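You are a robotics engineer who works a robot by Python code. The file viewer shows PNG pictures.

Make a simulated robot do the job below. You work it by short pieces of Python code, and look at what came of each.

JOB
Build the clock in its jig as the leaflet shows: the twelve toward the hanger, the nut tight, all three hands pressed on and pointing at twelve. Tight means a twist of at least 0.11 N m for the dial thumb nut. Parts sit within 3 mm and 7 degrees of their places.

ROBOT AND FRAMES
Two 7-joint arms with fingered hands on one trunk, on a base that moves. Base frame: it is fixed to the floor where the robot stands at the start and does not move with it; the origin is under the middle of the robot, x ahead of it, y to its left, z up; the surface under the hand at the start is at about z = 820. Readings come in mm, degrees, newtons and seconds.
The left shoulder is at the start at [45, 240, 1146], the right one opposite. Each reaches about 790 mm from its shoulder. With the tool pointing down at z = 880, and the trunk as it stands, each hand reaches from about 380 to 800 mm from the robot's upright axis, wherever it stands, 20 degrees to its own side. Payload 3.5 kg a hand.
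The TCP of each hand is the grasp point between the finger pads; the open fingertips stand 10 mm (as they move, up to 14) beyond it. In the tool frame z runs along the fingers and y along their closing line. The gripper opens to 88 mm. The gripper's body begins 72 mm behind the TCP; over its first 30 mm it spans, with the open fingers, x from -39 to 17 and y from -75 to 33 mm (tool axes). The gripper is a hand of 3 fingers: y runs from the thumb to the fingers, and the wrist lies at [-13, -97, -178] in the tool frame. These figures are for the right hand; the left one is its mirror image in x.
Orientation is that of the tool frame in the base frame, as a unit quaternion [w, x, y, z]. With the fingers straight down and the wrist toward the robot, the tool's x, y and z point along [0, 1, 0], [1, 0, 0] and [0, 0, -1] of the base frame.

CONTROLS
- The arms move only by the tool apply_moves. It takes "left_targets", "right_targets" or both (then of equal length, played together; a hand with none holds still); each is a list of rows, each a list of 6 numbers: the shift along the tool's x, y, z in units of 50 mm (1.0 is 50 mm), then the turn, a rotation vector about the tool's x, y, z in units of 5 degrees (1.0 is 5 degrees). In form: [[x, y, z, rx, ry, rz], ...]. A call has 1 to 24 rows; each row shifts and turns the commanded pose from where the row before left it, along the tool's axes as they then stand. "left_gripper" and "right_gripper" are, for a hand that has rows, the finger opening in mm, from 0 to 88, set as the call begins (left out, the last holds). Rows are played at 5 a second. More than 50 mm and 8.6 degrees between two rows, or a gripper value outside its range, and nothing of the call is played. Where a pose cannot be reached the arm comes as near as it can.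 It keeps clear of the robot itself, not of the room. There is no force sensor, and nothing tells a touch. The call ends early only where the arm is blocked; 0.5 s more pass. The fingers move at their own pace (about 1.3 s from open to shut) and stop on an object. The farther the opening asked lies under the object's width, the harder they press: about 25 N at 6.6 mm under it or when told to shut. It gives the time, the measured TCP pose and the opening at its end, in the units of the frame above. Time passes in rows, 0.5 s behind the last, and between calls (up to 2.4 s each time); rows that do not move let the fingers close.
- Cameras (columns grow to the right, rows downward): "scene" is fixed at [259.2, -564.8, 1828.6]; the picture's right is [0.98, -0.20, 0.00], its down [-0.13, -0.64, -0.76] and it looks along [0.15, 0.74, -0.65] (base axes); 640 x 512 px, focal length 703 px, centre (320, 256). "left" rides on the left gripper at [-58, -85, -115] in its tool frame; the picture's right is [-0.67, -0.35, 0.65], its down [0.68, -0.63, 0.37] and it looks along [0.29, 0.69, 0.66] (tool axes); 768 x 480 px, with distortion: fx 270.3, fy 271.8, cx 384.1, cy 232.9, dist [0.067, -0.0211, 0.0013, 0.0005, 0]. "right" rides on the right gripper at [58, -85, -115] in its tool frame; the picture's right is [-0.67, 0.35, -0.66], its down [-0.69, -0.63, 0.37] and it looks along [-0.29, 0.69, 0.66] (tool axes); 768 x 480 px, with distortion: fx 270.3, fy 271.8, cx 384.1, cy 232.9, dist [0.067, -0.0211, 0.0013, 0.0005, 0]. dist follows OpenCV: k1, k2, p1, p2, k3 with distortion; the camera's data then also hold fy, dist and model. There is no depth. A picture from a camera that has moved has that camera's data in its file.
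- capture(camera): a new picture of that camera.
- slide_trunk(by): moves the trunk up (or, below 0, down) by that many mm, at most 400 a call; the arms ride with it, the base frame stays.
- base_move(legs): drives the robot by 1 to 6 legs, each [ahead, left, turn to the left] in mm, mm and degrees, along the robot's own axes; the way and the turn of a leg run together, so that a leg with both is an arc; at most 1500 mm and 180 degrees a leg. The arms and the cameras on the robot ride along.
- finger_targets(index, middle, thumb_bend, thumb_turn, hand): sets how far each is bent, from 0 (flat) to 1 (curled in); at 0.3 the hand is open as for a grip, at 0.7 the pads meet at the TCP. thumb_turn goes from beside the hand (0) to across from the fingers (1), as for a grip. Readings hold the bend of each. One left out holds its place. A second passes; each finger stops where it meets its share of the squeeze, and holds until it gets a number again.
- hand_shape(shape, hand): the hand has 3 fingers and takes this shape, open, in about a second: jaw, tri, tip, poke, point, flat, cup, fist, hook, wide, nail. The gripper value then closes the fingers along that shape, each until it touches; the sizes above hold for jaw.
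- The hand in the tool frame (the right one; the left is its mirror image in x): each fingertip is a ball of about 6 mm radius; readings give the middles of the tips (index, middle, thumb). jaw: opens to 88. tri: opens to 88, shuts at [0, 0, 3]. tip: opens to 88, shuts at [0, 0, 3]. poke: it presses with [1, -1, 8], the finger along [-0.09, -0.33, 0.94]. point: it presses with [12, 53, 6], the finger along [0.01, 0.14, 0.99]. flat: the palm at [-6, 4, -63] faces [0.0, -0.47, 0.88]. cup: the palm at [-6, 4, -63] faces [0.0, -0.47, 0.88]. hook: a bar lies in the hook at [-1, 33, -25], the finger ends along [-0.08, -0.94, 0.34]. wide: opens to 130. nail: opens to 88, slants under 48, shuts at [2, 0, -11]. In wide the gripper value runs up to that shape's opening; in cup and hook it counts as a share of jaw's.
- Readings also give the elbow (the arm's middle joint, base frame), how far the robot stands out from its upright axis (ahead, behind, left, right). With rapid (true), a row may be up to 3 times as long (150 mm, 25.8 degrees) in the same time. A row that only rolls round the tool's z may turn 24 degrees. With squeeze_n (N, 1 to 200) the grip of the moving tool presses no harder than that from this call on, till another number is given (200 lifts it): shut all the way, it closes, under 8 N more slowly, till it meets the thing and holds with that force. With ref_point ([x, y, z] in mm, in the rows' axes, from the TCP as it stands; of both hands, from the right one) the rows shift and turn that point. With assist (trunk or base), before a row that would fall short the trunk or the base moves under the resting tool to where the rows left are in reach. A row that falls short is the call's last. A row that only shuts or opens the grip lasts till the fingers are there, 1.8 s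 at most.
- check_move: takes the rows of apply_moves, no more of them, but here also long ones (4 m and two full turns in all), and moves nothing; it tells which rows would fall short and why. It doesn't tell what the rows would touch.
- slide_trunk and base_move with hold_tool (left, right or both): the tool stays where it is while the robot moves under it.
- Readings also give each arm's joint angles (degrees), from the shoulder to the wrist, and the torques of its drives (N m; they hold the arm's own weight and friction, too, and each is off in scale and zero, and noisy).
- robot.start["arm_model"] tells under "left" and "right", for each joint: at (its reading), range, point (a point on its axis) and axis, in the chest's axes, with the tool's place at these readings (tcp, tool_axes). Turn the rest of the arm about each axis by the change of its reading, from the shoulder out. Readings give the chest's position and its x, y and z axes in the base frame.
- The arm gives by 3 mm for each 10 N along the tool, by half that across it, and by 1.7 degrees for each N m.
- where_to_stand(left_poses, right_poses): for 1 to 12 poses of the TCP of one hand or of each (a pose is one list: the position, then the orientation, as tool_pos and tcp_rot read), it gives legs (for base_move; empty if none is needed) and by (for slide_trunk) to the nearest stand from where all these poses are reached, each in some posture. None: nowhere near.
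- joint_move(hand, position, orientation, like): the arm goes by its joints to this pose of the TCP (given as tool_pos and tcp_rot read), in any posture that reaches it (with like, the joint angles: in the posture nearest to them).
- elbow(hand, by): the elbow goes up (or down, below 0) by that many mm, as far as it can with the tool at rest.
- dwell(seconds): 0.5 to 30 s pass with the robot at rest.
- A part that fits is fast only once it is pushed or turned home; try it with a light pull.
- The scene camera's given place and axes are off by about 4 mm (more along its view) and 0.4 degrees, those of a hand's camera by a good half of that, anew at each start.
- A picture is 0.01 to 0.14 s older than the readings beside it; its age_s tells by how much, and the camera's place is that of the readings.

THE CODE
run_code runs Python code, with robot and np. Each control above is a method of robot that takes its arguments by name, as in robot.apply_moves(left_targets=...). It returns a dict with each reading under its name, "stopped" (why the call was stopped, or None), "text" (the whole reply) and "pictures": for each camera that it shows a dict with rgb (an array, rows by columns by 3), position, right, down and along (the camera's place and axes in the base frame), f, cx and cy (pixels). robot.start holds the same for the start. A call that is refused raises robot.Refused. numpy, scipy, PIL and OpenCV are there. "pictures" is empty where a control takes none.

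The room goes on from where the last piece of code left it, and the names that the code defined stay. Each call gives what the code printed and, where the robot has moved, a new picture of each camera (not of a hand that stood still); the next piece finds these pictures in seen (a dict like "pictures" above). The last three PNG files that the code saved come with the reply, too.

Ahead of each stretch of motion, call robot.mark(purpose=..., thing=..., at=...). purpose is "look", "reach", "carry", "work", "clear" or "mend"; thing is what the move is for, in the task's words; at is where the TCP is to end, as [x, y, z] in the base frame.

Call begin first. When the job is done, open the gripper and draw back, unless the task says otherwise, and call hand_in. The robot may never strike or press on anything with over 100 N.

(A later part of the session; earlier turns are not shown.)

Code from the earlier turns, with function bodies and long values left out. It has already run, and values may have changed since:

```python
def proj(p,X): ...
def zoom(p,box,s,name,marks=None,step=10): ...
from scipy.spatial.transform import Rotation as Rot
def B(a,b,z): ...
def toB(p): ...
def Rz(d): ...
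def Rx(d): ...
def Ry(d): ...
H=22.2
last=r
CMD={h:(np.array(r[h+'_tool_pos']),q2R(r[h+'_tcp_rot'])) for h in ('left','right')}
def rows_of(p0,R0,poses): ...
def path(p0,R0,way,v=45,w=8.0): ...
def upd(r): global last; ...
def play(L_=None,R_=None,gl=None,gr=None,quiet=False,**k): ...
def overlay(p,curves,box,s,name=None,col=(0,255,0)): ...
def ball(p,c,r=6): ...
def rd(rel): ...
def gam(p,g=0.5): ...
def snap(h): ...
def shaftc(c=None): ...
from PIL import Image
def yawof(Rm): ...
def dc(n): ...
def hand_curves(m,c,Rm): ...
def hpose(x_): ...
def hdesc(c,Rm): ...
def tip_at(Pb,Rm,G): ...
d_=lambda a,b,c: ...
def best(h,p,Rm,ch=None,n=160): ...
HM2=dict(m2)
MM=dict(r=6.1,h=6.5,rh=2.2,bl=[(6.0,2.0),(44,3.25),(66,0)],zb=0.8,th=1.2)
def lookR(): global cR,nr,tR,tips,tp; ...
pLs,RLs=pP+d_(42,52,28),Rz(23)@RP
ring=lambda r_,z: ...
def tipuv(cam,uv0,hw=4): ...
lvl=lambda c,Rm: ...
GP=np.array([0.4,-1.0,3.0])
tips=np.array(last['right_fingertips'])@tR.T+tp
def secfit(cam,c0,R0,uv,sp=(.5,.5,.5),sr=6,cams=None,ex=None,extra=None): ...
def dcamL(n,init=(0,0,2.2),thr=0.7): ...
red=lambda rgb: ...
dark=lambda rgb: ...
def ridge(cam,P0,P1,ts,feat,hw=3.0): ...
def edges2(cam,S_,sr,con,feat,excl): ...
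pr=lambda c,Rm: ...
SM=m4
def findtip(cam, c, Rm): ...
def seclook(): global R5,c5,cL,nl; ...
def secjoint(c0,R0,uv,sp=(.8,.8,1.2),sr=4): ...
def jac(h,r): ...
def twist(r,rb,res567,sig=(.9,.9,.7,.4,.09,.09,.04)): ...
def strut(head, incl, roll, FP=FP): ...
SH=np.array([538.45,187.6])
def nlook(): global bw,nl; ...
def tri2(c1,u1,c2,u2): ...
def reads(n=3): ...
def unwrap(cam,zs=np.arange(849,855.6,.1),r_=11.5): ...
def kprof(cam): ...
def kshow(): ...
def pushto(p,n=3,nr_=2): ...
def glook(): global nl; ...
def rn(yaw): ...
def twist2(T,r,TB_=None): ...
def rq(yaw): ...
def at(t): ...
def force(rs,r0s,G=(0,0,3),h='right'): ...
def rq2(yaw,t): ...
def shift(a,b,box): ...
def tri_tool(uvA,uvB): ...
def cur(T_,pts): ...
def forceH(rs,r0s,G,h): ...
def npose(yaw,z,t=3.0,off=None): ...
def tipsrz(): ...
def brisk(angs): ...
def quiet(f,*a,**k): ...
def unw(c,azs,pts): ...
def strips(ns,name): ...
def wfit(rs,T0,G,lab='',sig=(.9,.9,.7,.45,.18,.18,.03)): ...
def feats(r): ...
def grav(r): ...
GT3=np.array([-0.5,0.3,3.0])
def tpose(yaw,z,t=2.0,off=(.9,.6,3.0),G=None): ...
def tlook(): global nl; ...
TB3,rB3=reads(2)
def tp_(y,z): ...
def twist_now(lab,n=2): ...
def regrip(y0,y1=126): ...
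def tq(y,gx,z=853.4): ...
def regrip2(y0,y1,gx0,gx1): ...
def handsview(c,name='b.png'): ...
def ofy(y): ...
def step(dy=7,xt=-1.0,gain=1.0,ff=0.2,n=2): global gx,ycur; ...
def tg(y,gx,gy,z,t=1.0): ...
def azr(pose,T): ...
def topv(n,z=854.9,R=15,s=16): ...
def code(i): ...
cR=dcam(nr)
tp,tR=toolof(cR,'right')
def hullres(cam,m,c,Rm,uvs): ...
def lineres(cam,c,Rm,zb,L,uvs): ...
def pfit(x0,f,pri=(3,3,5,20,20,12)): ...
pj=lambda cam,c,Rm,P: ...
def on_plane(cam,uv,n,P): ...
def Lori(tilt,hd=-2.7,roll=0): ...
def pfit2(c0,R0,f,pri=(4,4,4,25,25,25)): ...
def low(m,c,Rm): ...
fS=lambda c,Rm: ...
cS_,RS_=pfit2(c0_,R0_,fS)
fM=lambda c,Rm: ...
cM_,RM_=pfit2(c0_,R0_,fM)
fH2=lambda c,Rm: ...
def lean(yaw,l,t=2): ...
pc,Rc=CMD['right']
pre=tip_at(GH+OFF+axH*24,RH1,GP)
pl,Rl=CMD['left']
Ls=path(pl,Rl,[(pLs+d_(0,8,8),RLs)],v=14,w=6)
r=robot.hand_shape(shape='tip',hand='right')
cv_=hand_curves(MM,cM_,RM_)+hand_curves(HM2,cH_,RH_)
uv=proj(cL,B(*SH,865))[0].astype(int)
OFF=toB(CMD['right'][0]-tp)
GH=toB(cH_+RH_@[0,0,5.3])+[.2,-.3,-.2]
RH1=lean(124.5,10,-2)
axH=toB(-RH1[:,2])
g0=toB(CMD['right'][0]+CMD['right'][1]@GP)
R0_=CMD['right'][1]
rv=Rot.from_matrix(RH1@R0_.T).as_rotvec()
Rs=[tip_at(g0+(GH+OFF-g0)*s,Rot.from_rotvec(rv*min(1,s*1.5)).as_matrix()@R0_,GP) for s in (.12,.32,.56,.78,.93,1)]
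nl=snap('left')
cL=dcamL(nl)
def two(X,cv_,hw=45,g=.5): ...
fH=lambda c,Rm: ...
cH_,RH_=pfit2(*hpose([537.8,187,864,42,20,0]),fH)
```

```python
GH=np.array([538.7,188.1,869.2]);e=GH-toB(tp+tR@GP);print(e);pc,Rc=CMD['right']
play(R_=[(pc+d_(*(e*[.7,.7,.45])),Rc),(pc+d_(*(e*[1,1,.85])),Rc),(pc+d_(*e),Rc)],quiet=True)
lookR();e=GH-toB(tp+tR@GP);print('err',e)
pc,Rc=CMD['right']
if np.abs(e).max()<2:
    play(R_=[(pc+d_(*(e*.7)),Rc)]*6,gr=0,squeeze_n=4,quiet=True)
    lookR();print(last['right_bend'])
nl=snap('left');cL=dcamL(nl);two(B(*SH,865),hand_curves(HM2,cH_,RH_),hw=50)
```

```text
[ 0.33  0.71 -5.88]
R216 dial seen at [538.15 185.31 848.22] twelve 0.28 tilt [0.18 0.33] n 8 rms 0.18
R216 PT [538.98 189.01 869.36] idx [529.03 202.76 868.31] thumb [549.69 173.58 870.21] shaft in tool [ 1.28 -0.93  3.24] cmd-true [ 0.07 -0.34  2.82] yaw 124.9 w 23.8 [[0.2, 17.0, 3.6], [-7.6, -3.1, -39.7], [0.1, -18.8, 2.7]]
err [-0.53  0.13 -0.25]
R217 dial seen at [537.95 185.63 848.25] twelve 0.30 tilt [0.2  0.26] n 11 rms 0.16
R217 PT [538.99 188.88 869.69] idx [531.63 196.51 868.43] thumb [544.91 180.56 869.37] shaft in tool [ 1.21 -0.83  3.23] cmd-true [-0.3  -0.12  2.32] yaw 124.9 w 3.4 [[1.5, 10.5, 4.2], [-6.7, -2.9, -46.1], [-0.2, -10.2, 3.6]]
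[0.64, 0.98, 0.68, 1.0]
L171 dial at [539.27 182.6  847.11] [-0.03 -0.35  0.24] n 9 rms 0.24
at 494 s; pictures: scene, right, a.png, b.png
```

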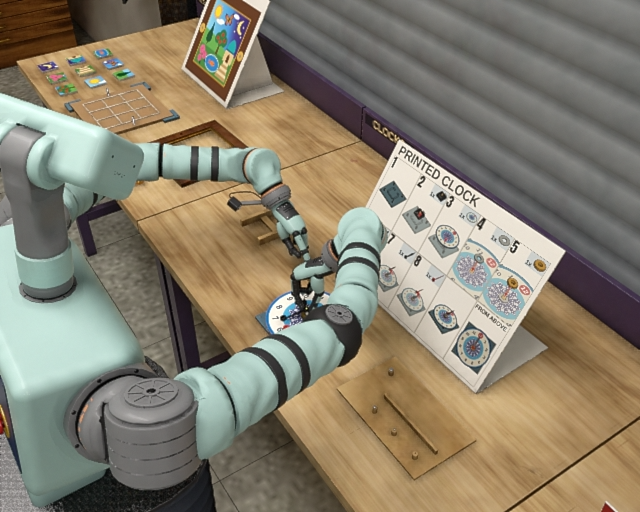

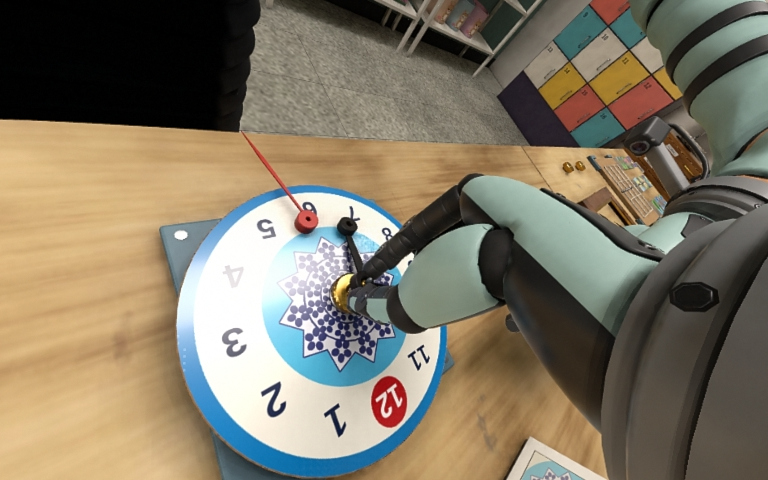

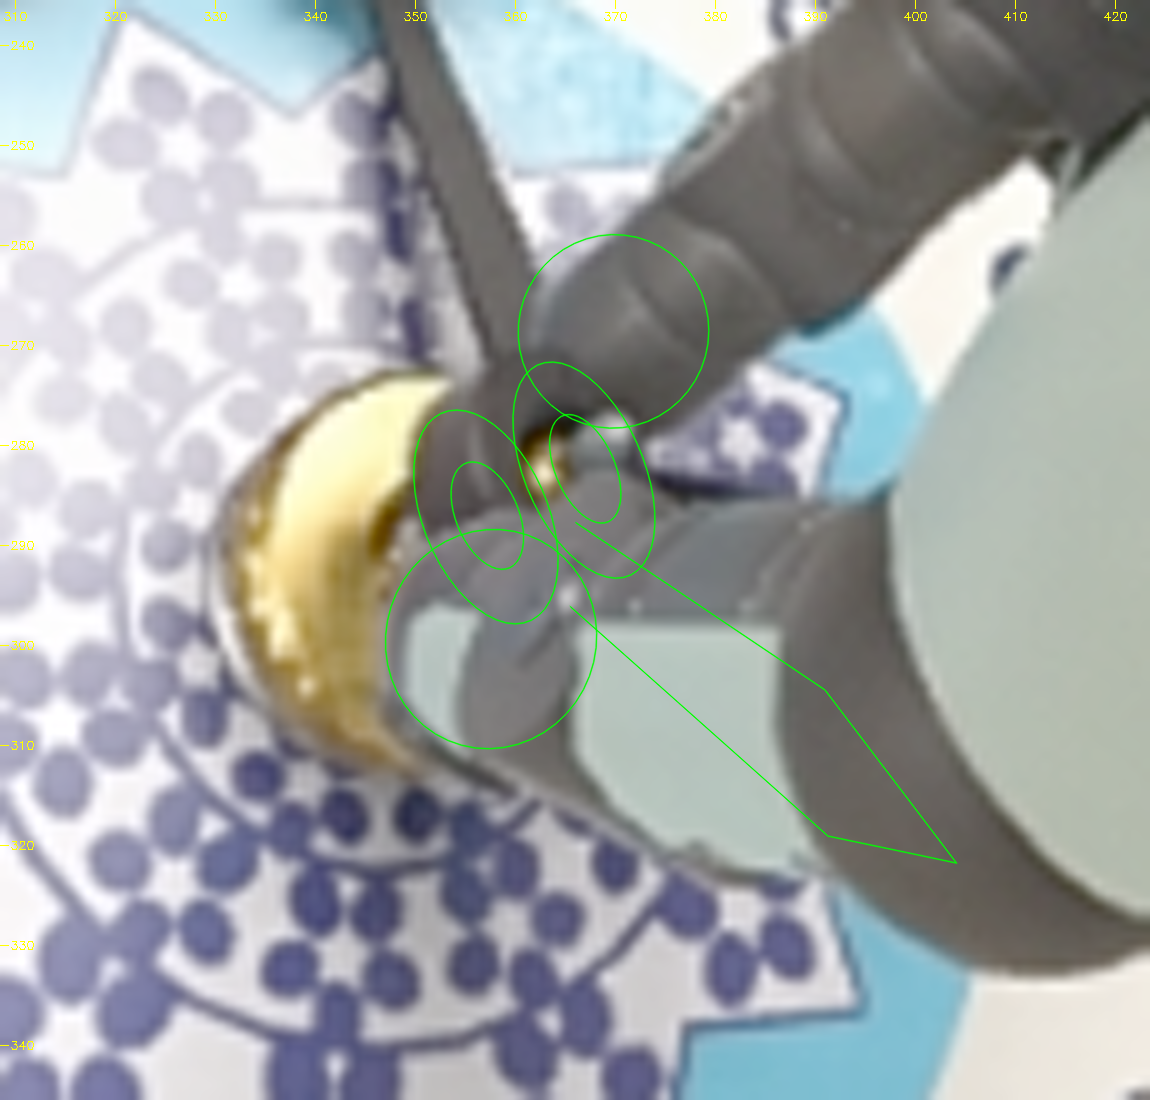

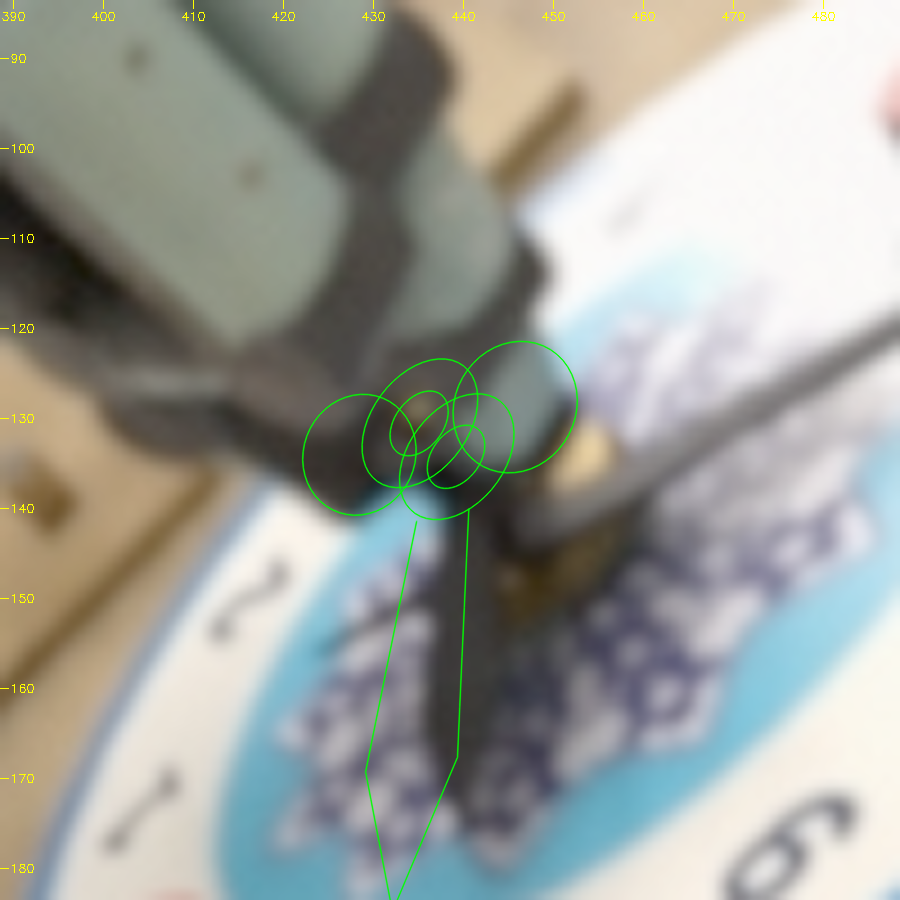

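```python
pc,Rc=CMD['right']
robot.mark(purpose="mend",thing="hour hand (set it aside on the dial)",at=[float(v) for v in B(520,136,856)])
play(R_=[(pc+[0,0,z],Rc) for z in (1.5,4.5,9,14,19)],quiet=True)
lookR();nl=snap('left');cL=dcamL(nl)
two(tp+tR@GP,[],hw=50)
```

```text
R218 dial seen at [537.17 185.68 846.9 ] twelve 0.35 tilt [ 0.28 -0.03] n 11 rms 0.13
R218 PT [539.01 189.18 888.82] idx [531.66 196.81 887.51] thumb [544.42 180.86 888.52] shaft in tool [ 1.39 -1.06  3.28] cmd-true [-0.32 -0.44  2.18] yaw 124.8 w 3.8 [[1.5, 10.5, 4.2], [-6.7, -2.9, -46.1], [0.2, -9.9, 3.7]]
L172 dial at [538.5  186.23 849.08] [ 0.16  0.06 -0.25] n 10 rms 0.17
at 495 s; pictures: scene, right, a.png, b.png
```

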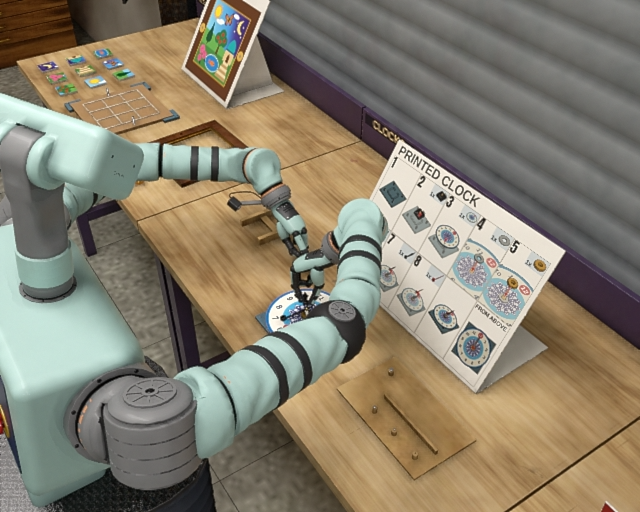

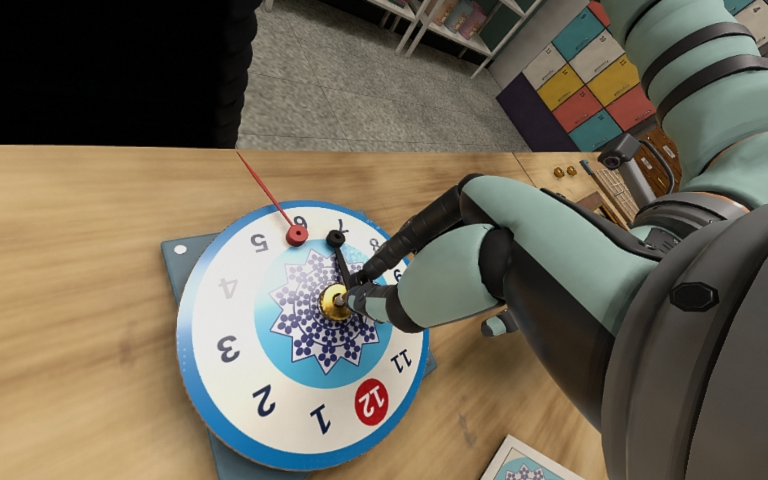

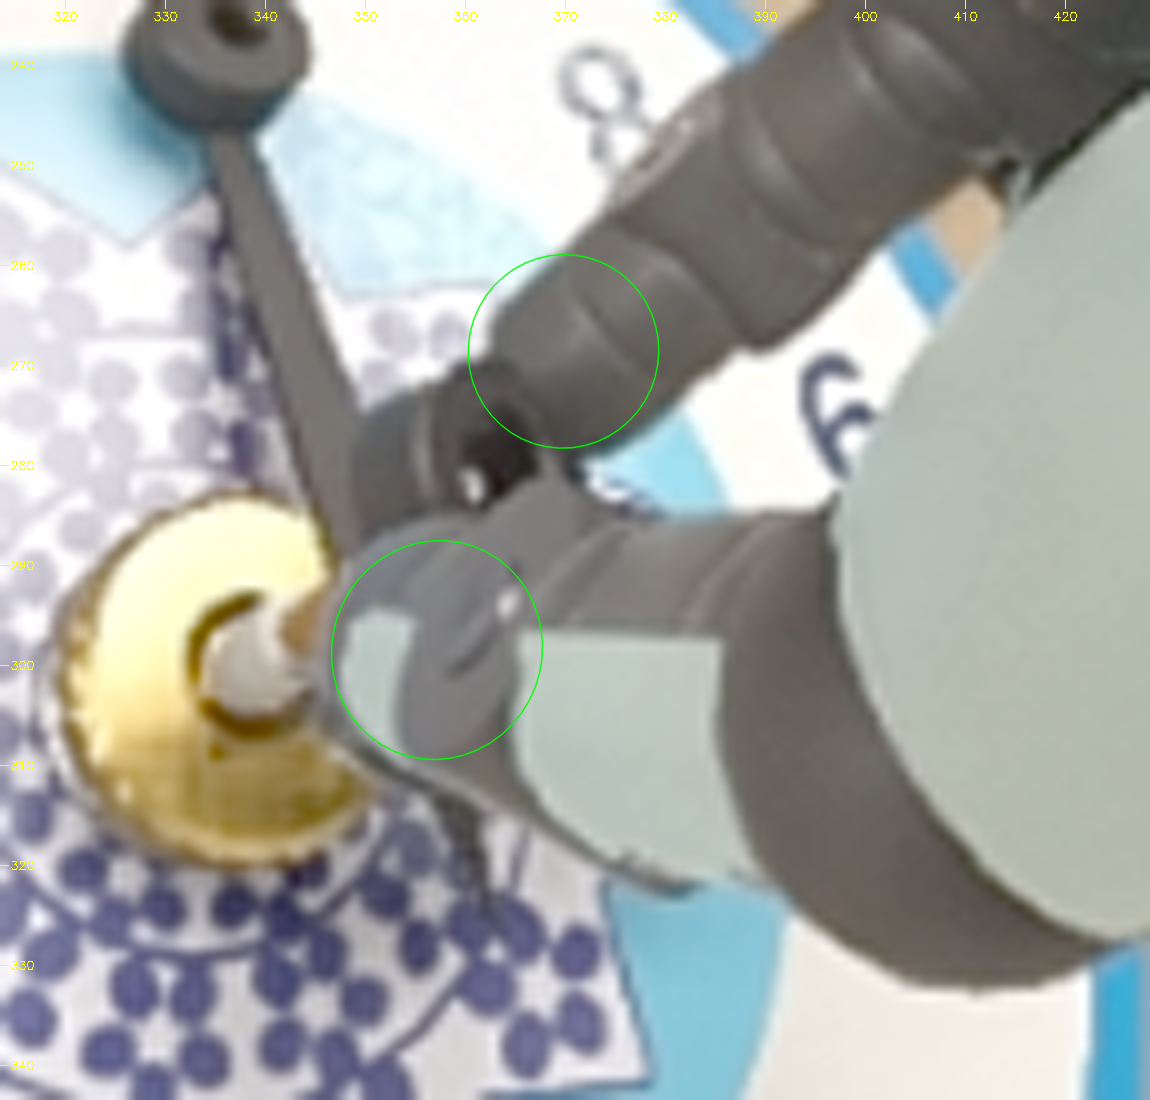

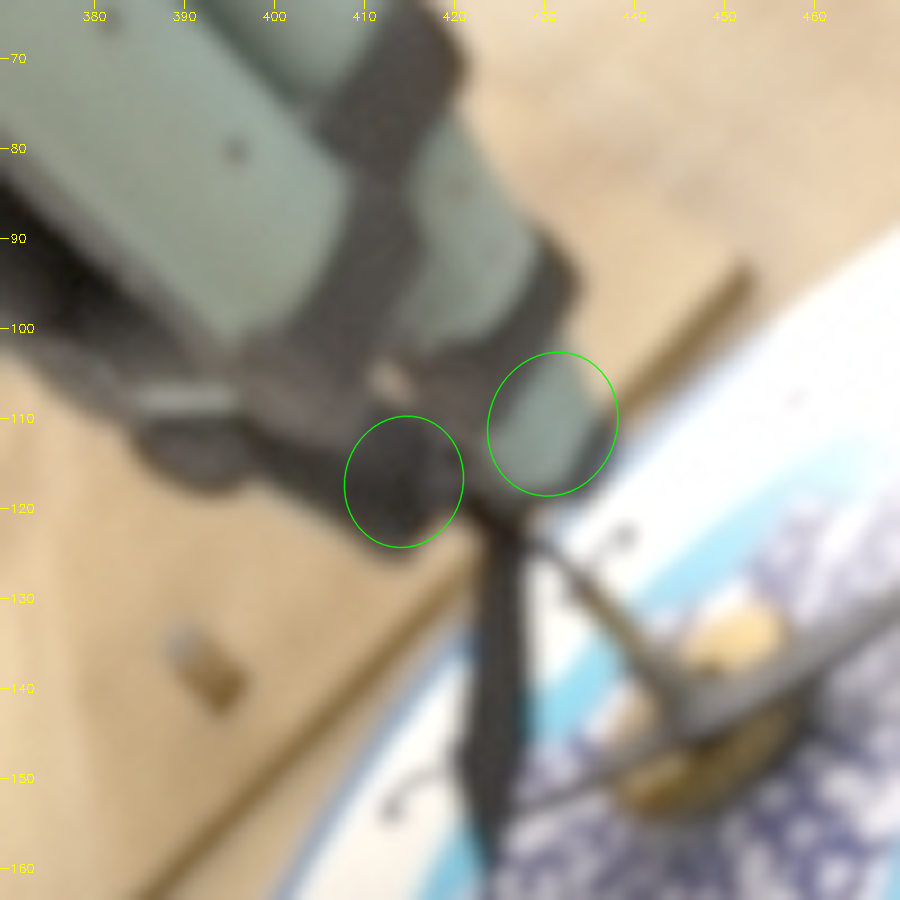

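```python
fH=lambda c,Rm:np.r_[(pj(cR,c,Rm,[0,0,HM2['h']])-[362.5,280.3])/.7,hullres(cR,HM2,c,Rm,[(348.5,280),(351,274.5),(361,269.7),(349.3,286)])/.6,(pj(cL,c,Rm,[45,0,1])-[424.3,162])/np.array([.7,2]),lineres(cL,c,Rm,1,45.5,np.array([(425.5,128),(424.5,149)]))/.6,
   (tR.T@(c+Rm@[0,0,5]-tp)-[.8,0,3.5])/np.array([1.5,.7,1.5])]
c0_,R0_=hpose([538,187,883,55,15,0]);cH_,RH_=pfit2(c0_,R0_,fH)
GHr=(tR.T@(cH_-tp),tR.T@RH_);print(GHr)
two(tp+tR@GP,hand_curves(HM2,cH_,RH_),hw=55)
def tool_for(G,c,Rm):
    R_=Rm@G[1].T;return c-R_@G[0],R_
for hd in (0,10,20):
    p_,R_=tool_for(GHr,B(522,136,847.5),Rz(H+hd));print(hd,'yaw',yawof(R_),'wristward',toB(-R_[:,2]).round(2),'tips z',[(p_+R_@np.array(t))[2].round(1) for t in last['right_fingertips']],best('right',p_,R_))
```

```text
foot [536.66 186.89 883.45] heading 61.1 blade rise -13.8 axis [0.08 0.23 0.97] 
  sd [0.6 0.5 0.6 3.1 6.1 2.6] res [ 3.1 -0.  -0.3  0.1  0.1 -0.6 -0.2 -0.1 -0.1  0.2  0.9  0.3  0.3]
(array([ 2.28, -0.34,  8.86]), array([[-0.9 ,  0.44, -0.03],
       [ 0.44,  0.89,  0.11],
       [ 0.07,  0.08, -0.99]]))
0 yaw 63.81673106713913 wristward [-0.07 -0.08  0.99] tips z [np.float64(853.3), np.float64(902.1), np.float64(851.7)] 40 [45, 21, -37, 104, 69, -85, 20] ez922            | 24 [90, 43, -96, 105, -137, 33, -148] ez1141
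10 yaw 73.81673106713916 wristward [-0.06 -0.09  0.99] tips z [np.float64(853.3), np.float64(902.1), np.float64(851.7)] 44 [50, 25, -41, 100, 79, -79, 9] ez946             | 23 [53, 29, -47, 101, -141, 73, 149] ez966
20 yaw 83.81673106713913 wristward [-0.04 -0.1   0.99] tips z [np.float64(853.3), np.float64(902.1), np.float64(851.7)] 48 [55, 28, -46, 96, 91, -75, -4] ez970             | 34 [59, 32, -52, 96, -125, 68, 138] ez993
at 495 s; pictures: a.png, b.png
```

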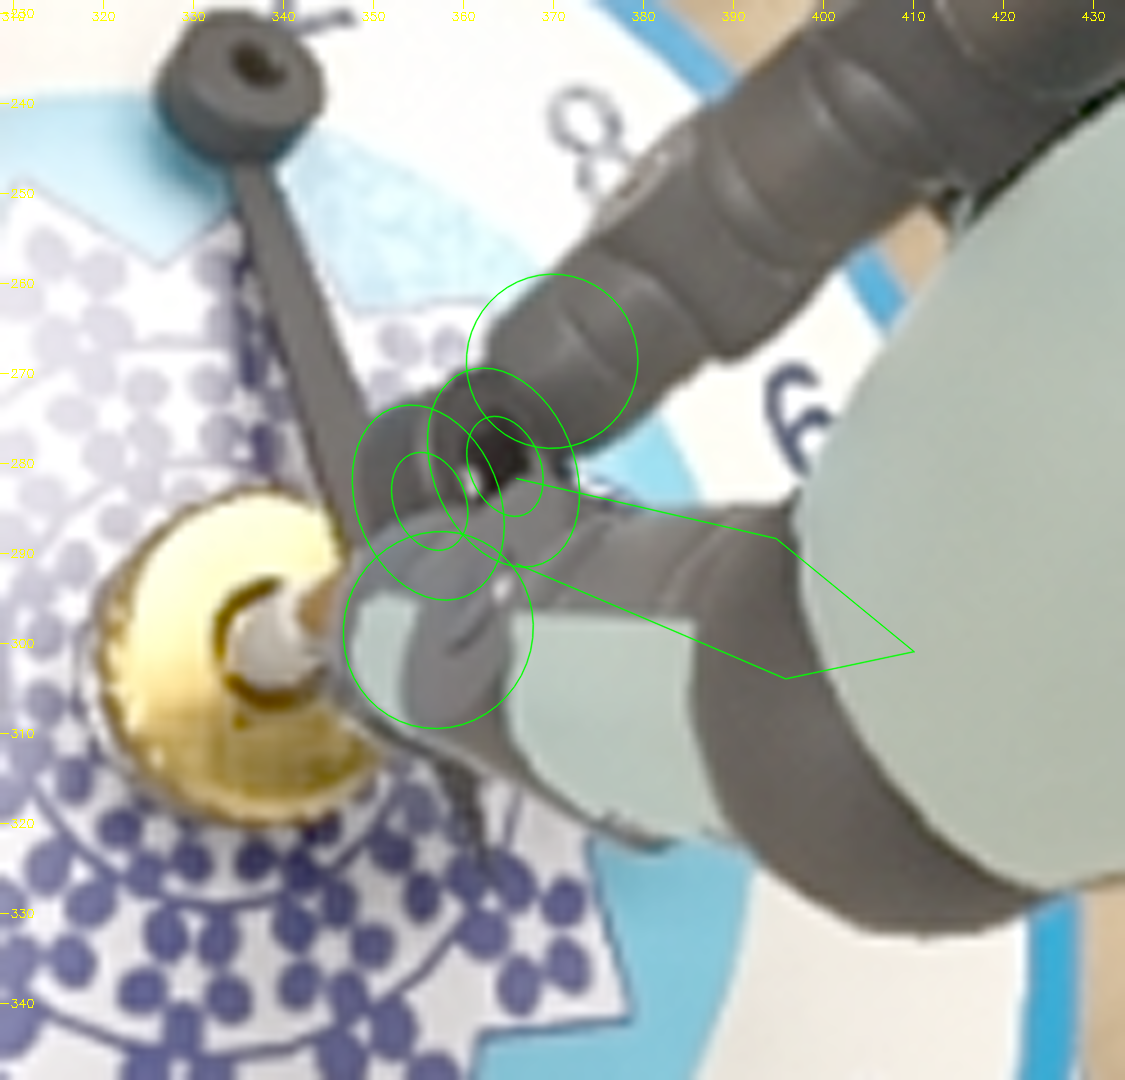

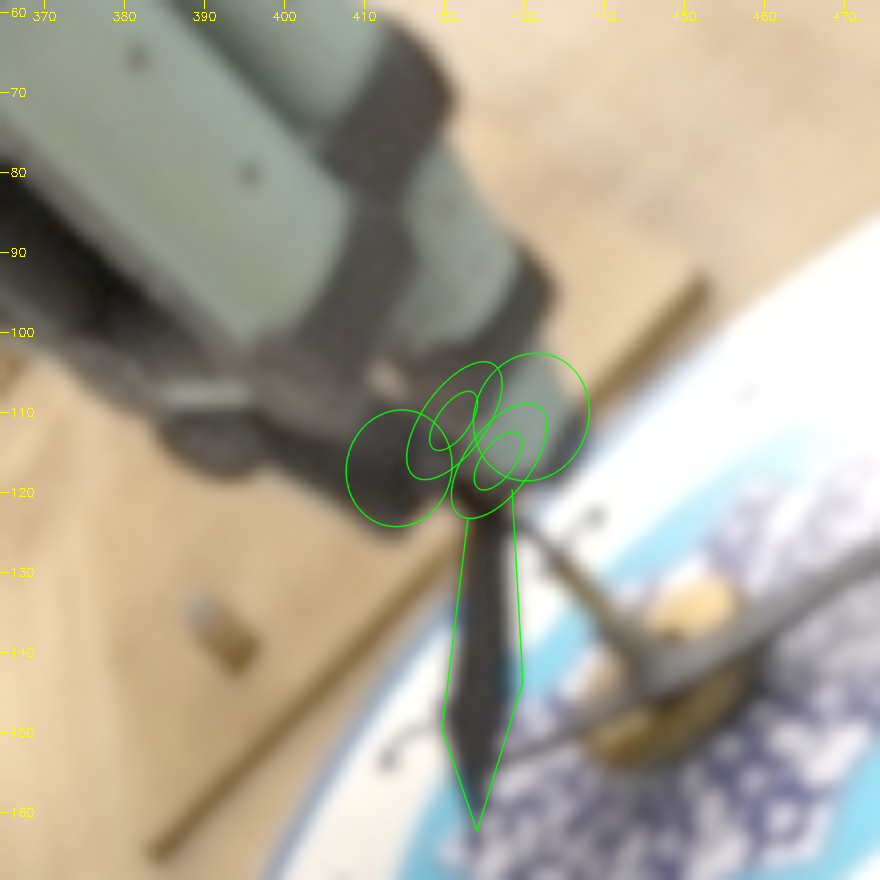

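```python
OFF=np.array([0.3,-0.5,2.6]);R0_=CMD['right'][1];g0=toB(CMD['right'][0]+R0_@GP)
R1=rd(72)@Ry(-3)@Rx(-2);g1=np.array([522.5,136,854.6])+OFF;rv=Rot.from_matrix(R1@R0_.T).as_rotvec();Rs=[]
for s,fr,z in zip((.03,.14,.32,.53,.73,.89,.97,1,1),(.08,.22,.37,.52,.67,.82,.95,1,1),(893.5,895,894,890,883,874,866,861,g1[2]+1.6)):
    P_=g0+(g1-g0)*s;P_[2]=z;Rs.append(tip_at(P_,Rot.from_rotvec(rv*fr).as_matrix()@R0_,GP))
for p_,R_ in Rs: print(toB(p_+R_@GHr[0]-d_(*OFF)).round(0),toB(p_+R_@(GHr[0]+GHr[1]@[45,0,1])-d_(*OFF)).round(0))
print(np.abs(np.array(rows_of(*CMD['right'],Rs))).max(0))
play(R_=Rs)
lookR();nl=snap('left');cL=dcamL(nl);print(hdesc(tp+tR@GHr[0],tR@GHr[1]))
two(tp+tR@GP,hand_curves(HM2,tp+tR@GHr[0],tR@GHr[1]),hw=55)
```

```text
[536. 186. 885.] [560. 223. 876.]
[534. 180. 887.] [563. 214. 879.]
[531. 171. 886.] [564. 201. 879.]
[528. 161. 882.] [565. 185. 877.]
[525. 151. 875.] [565. 170. 871.]
[523. 143. 866.] [565. 156. 864.]
[522. 139. 857.] [566. 147. 857.]
[521. 137. 852.] [566. 144. 853.]
[521. 137. 850.] [566. 144. 851.]
[0.12 0.2  0.18 0.21 0.36 1.58]
t 498.0 chest [24.4, 127.7, 1148.2]
right [433.6 323.5 858.5] B [523.69 135.69 858.5 ] err [ 0.58 -0.4  -3.35] rot err [0.17 0.41 0.  ] w 3.8 
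   q [74.0, 39.9, -73.4, 101.8, 80.4, -52.8, 20.9] el [456.6, -65.4, 1074.3] tips [[1.5, 10.5, 4.2], [-6.7, -2.9, -46.1], [0.2, -9.9, 3.7]]
R219 dial seen at [538.84 185.82 847.88] twelve 0.38 tilt [ 0.21 -0.32] n 8 rms 0.11
R219 PT [523.66 137.09 855.6 ] idx [525.5  147.56 854.69] thumb [520.5  127.74 854.55] shaft in tool [ 1.37 52.49  4.74] cmd-true [-0.18 -0.76  3.26] yaw 72.3 w 3.8 [[1.5, 10.5, 4.2], [-6.7, -2.9, -46.1], [0.2, -9.9, 3.7]]
L173 dial at [538.43 186.37 849.02] [ 0.2   0.05 -0.14] n 11 rms 0.14
foot [521.72 137.56 849.62] heading 8.3 blade rise -0.8 axis [0.   0.07 1.  ]
at 498 s; pictures: scene, right, a.png, b.png
```

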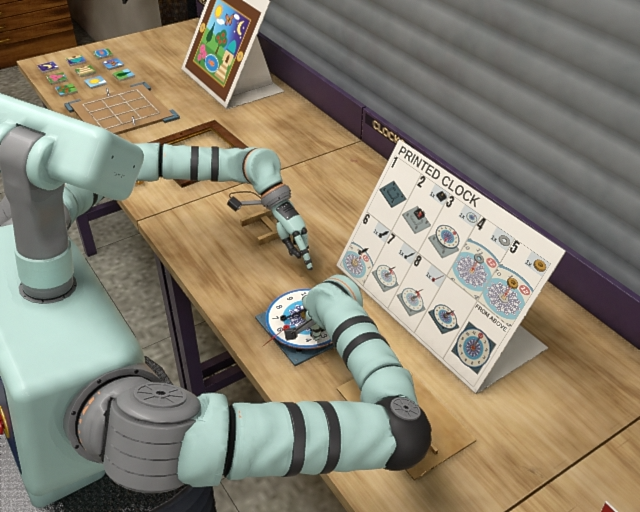

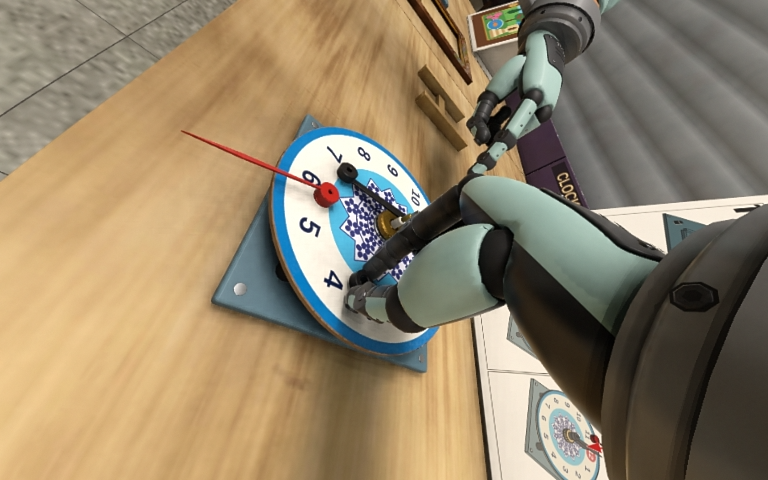

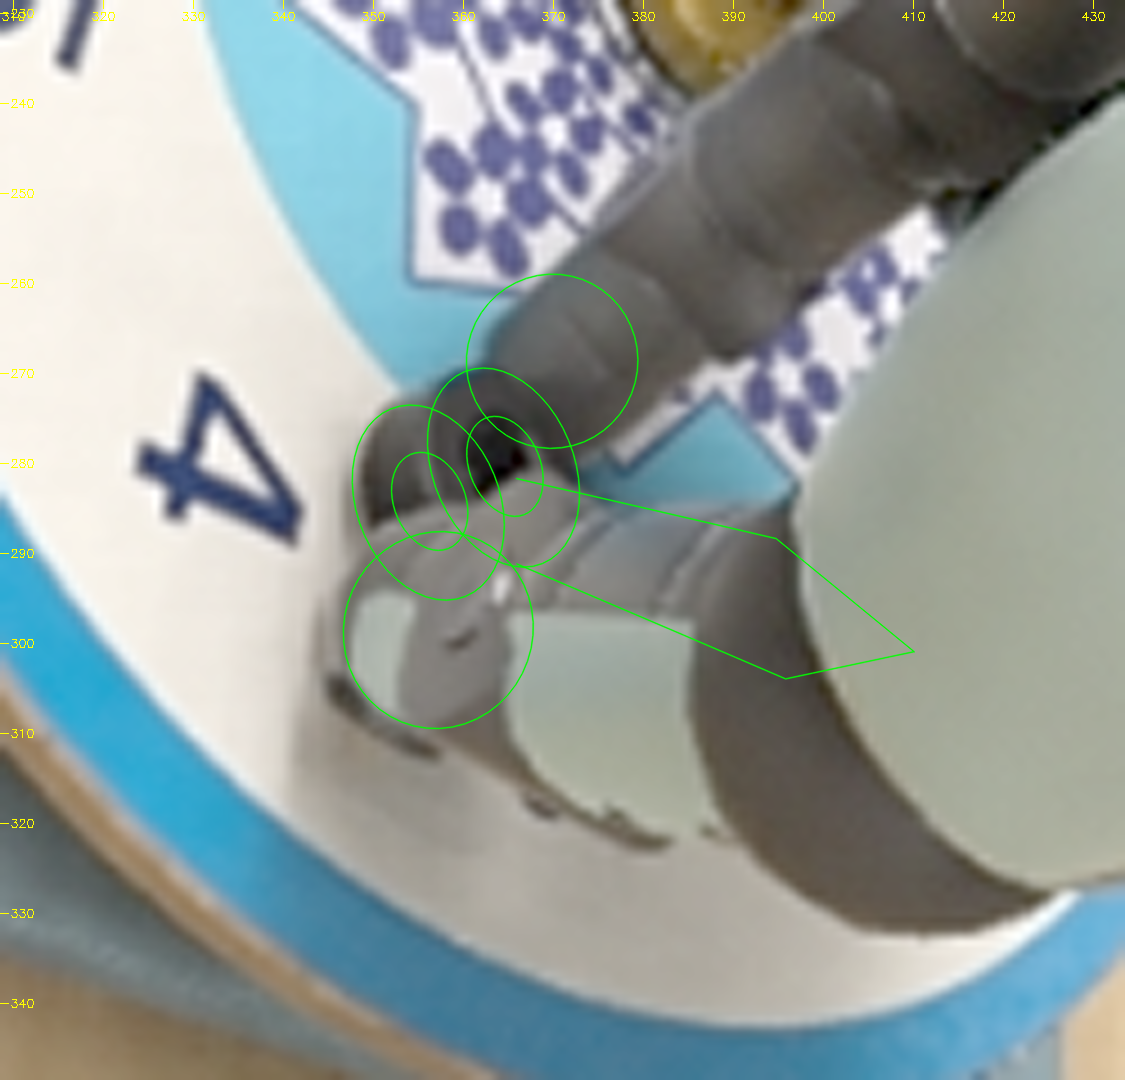

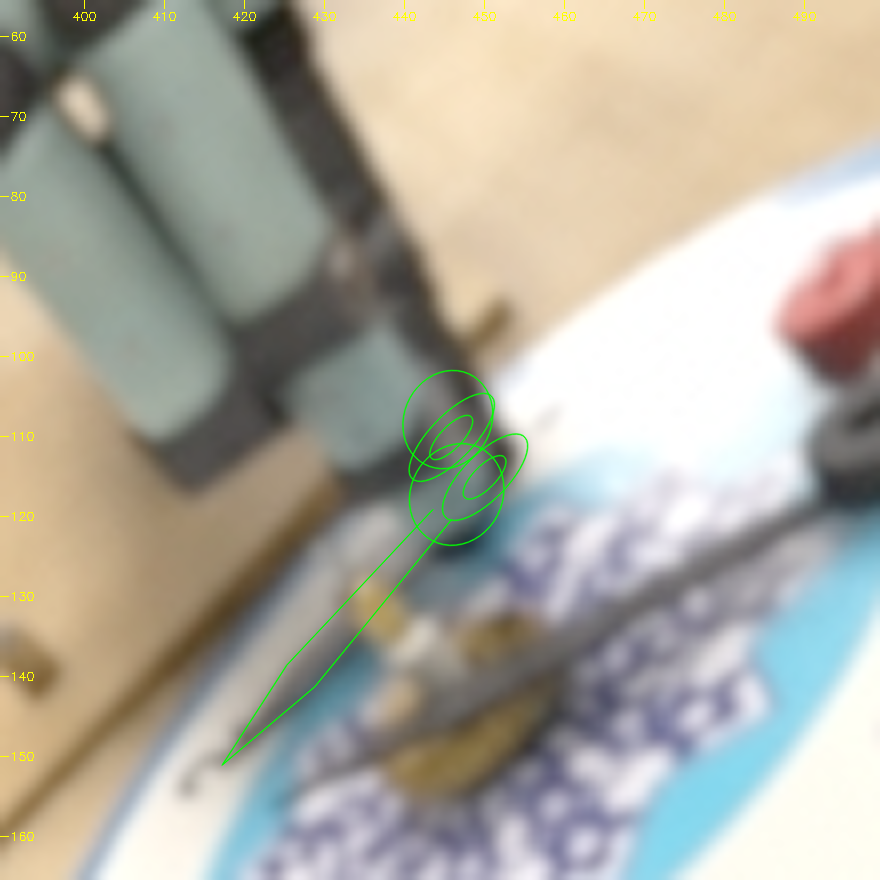

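```python
pc,Rc=CMD['right'];play(R_=[(pc-[0,0,1.3],Rc)],quiet=True)
pc,Rc=CMD['right'];OFF=np.array([0.2,-0.6,3.0]);g0=toB(pc+Rc@GP)
GM_=toB(cM_+RM_@[0,0,5.2]);RM1=rd(102)@Ry(-4)@Rx(-1);g1=GM_+OFF+[0,0,11];rv=Rot.from_matrix(RM1@Rc.T).as_rotvec()
robot.mark(purpose="mend",thing="minute hand (move it off the nut)",at=[float(v) for v in B(*GM_)])
Rs=[(pc,Rc),(pc,Rc),(pc+[0,0,3],Rc),(pc+[0,0,10],Rc)]
for s,z in zip((.08,.28,.52,.76,.93,1),(875,879,880,877,872,g1[2])):
    P_=g0+(g1-g0)*s;P_[2]=z;Rs.append(tip_at(P_,Rot.from_rotvec(rv*s).as_matrix()@Rc,GP))
play(R_=Rs,gr=23,quiet=True)
lookR();nl=snap('left');cL=dcamL(nl);print(GM_,'GP',toB(tp+tR@GP))
two(B(*GM_),hand_curves(MM,cM_,RM_)+hand_curves(SM,cS_,RS_)[:3],hw=55)
```

```text
R220 dial seen at [539.18 187.91 846.66] twelve 0.01 tilt [-0.94  0.78] n 6 rms 0.14
R220 PT [495.52 206.25 866.45] idx [491.64 224.39 865.64] thumb [499.98 189.29 866.83] shaft in tool [-37.78 -27.67   4.08] cmd-true [0.66 0.17 1.29] yaw 102.6 w 22.8 [[-0.1, 18.5, 4.5], [-7.1, -3.4, -38.6], [-0.7, -17.5, 2.0]]
L174 dial at [538.67 185.   848.32] [ 0.26 -0.12  0.07] n 11 rms 0.19
[495.86 205.91 853.69] GP [495.35 205.19 866.39]
at 502 s; pictures: scene, right, a.png, b.png
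```

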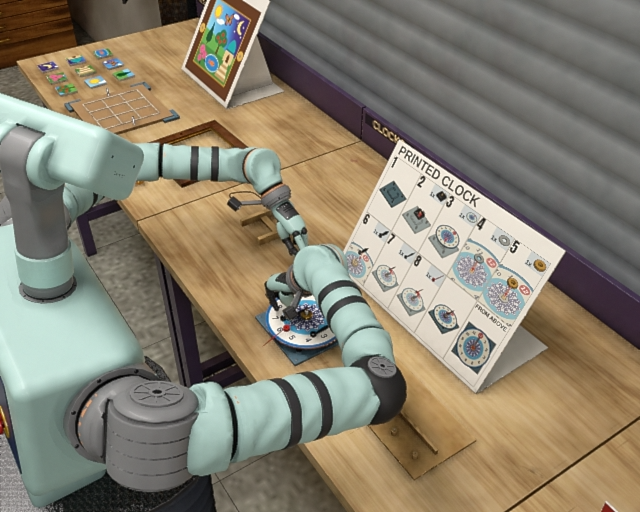

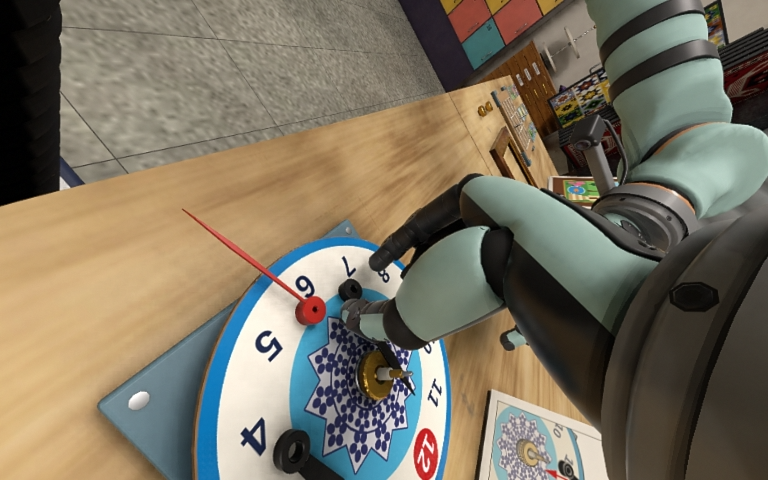

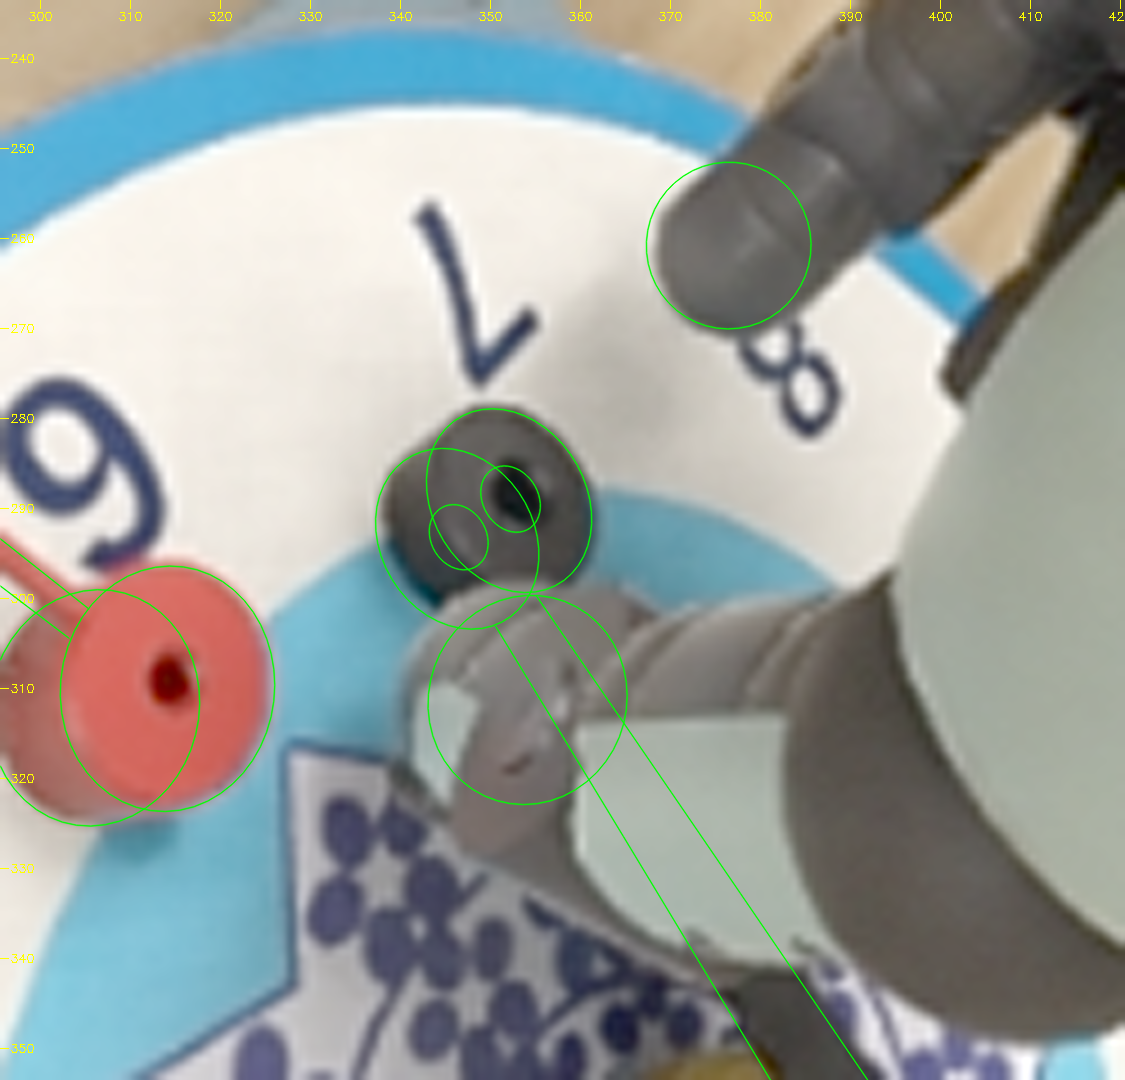

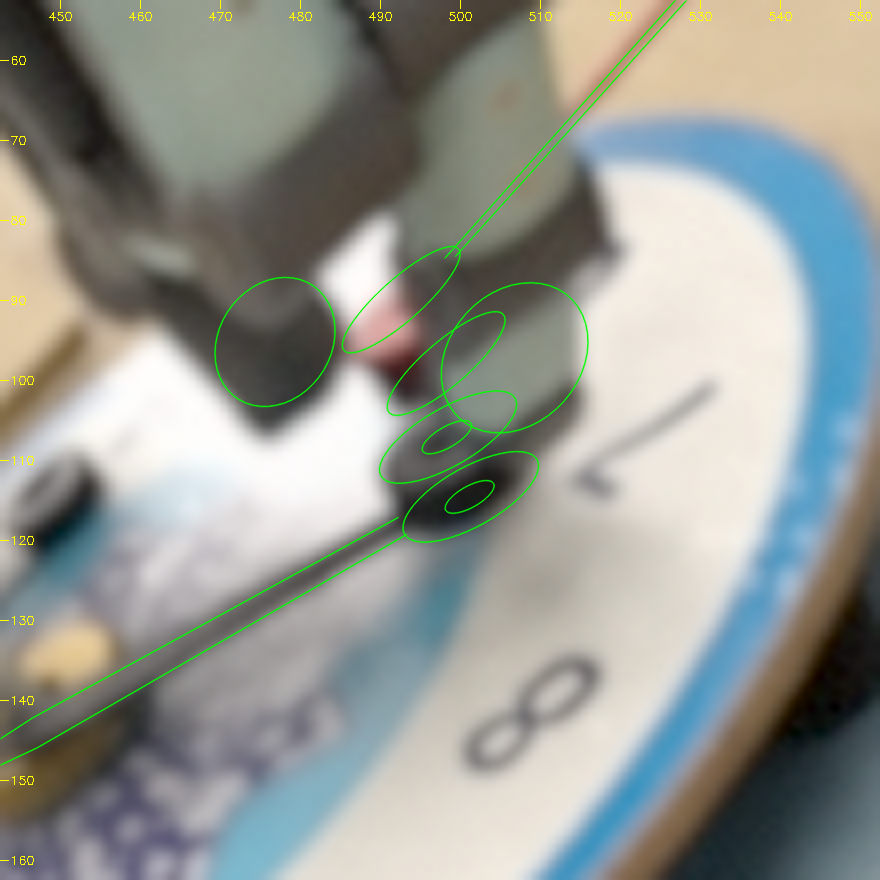

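```python
pc,Rc=CMD['right'];e=np.array([0.45,0.3,-11.0])
play(R_=[(pc+d_(*(e*[1,1,s])),Rc) for s in (.3,.65,.9,1)],quiet=True)
lookR();nl=snap('left');cL=dcamL(nl);print(GM_,'GP',toB(tp+tR@GP),'hub in tool',tR.T@(B(*GM_)-tp))
wfit([last],TB3.mean(0)+grav(last)-grav(rB3),GT3,'right')
two(B(*GM_),hand_curves(MM,cM_,RM_),hw=42)
```

```text
R221 dial seen at [537.63 185.79 848.18] twelve -0.07 tilt [-0.9   0.87] n 6 rms 0.16
R221 PT [496.94 206.51 856.46] idx [493.06 224.65 855.67] thumb [501.4  189.55 856.83] shaft in tool [-36.35 -27.61   4.  ] cmd-true [-0.31  0.21  0.28] yaw 102.6 w 23.3 [[-0.1, 18.5, 4.5], [-7.1, -3.4, -38.6], [-0.7, -17.5, 2.0]]
L175 dial at [538.8  185.47 848.54] [ 0.12 -0.06 -0.1 ] n 10 rms 0.18
[495.86 205.91 853.69] GP [496.77 205.45 856.4 ] hub in tool [ 1.34 -0.46  5.68]
right dtau [-0.34 -0.64 -0.64 -0.79 -0.1  -0.11 -0.11] F [ 1.   1.2 -2.6] twist cw -0.085 +- 0.062 chi [-0.3  0.5 -0.   0.9 -0.7  0.2  0.  -0.1  0.1]
at 503 s; pictures: scene, right, a.png, b.png
```

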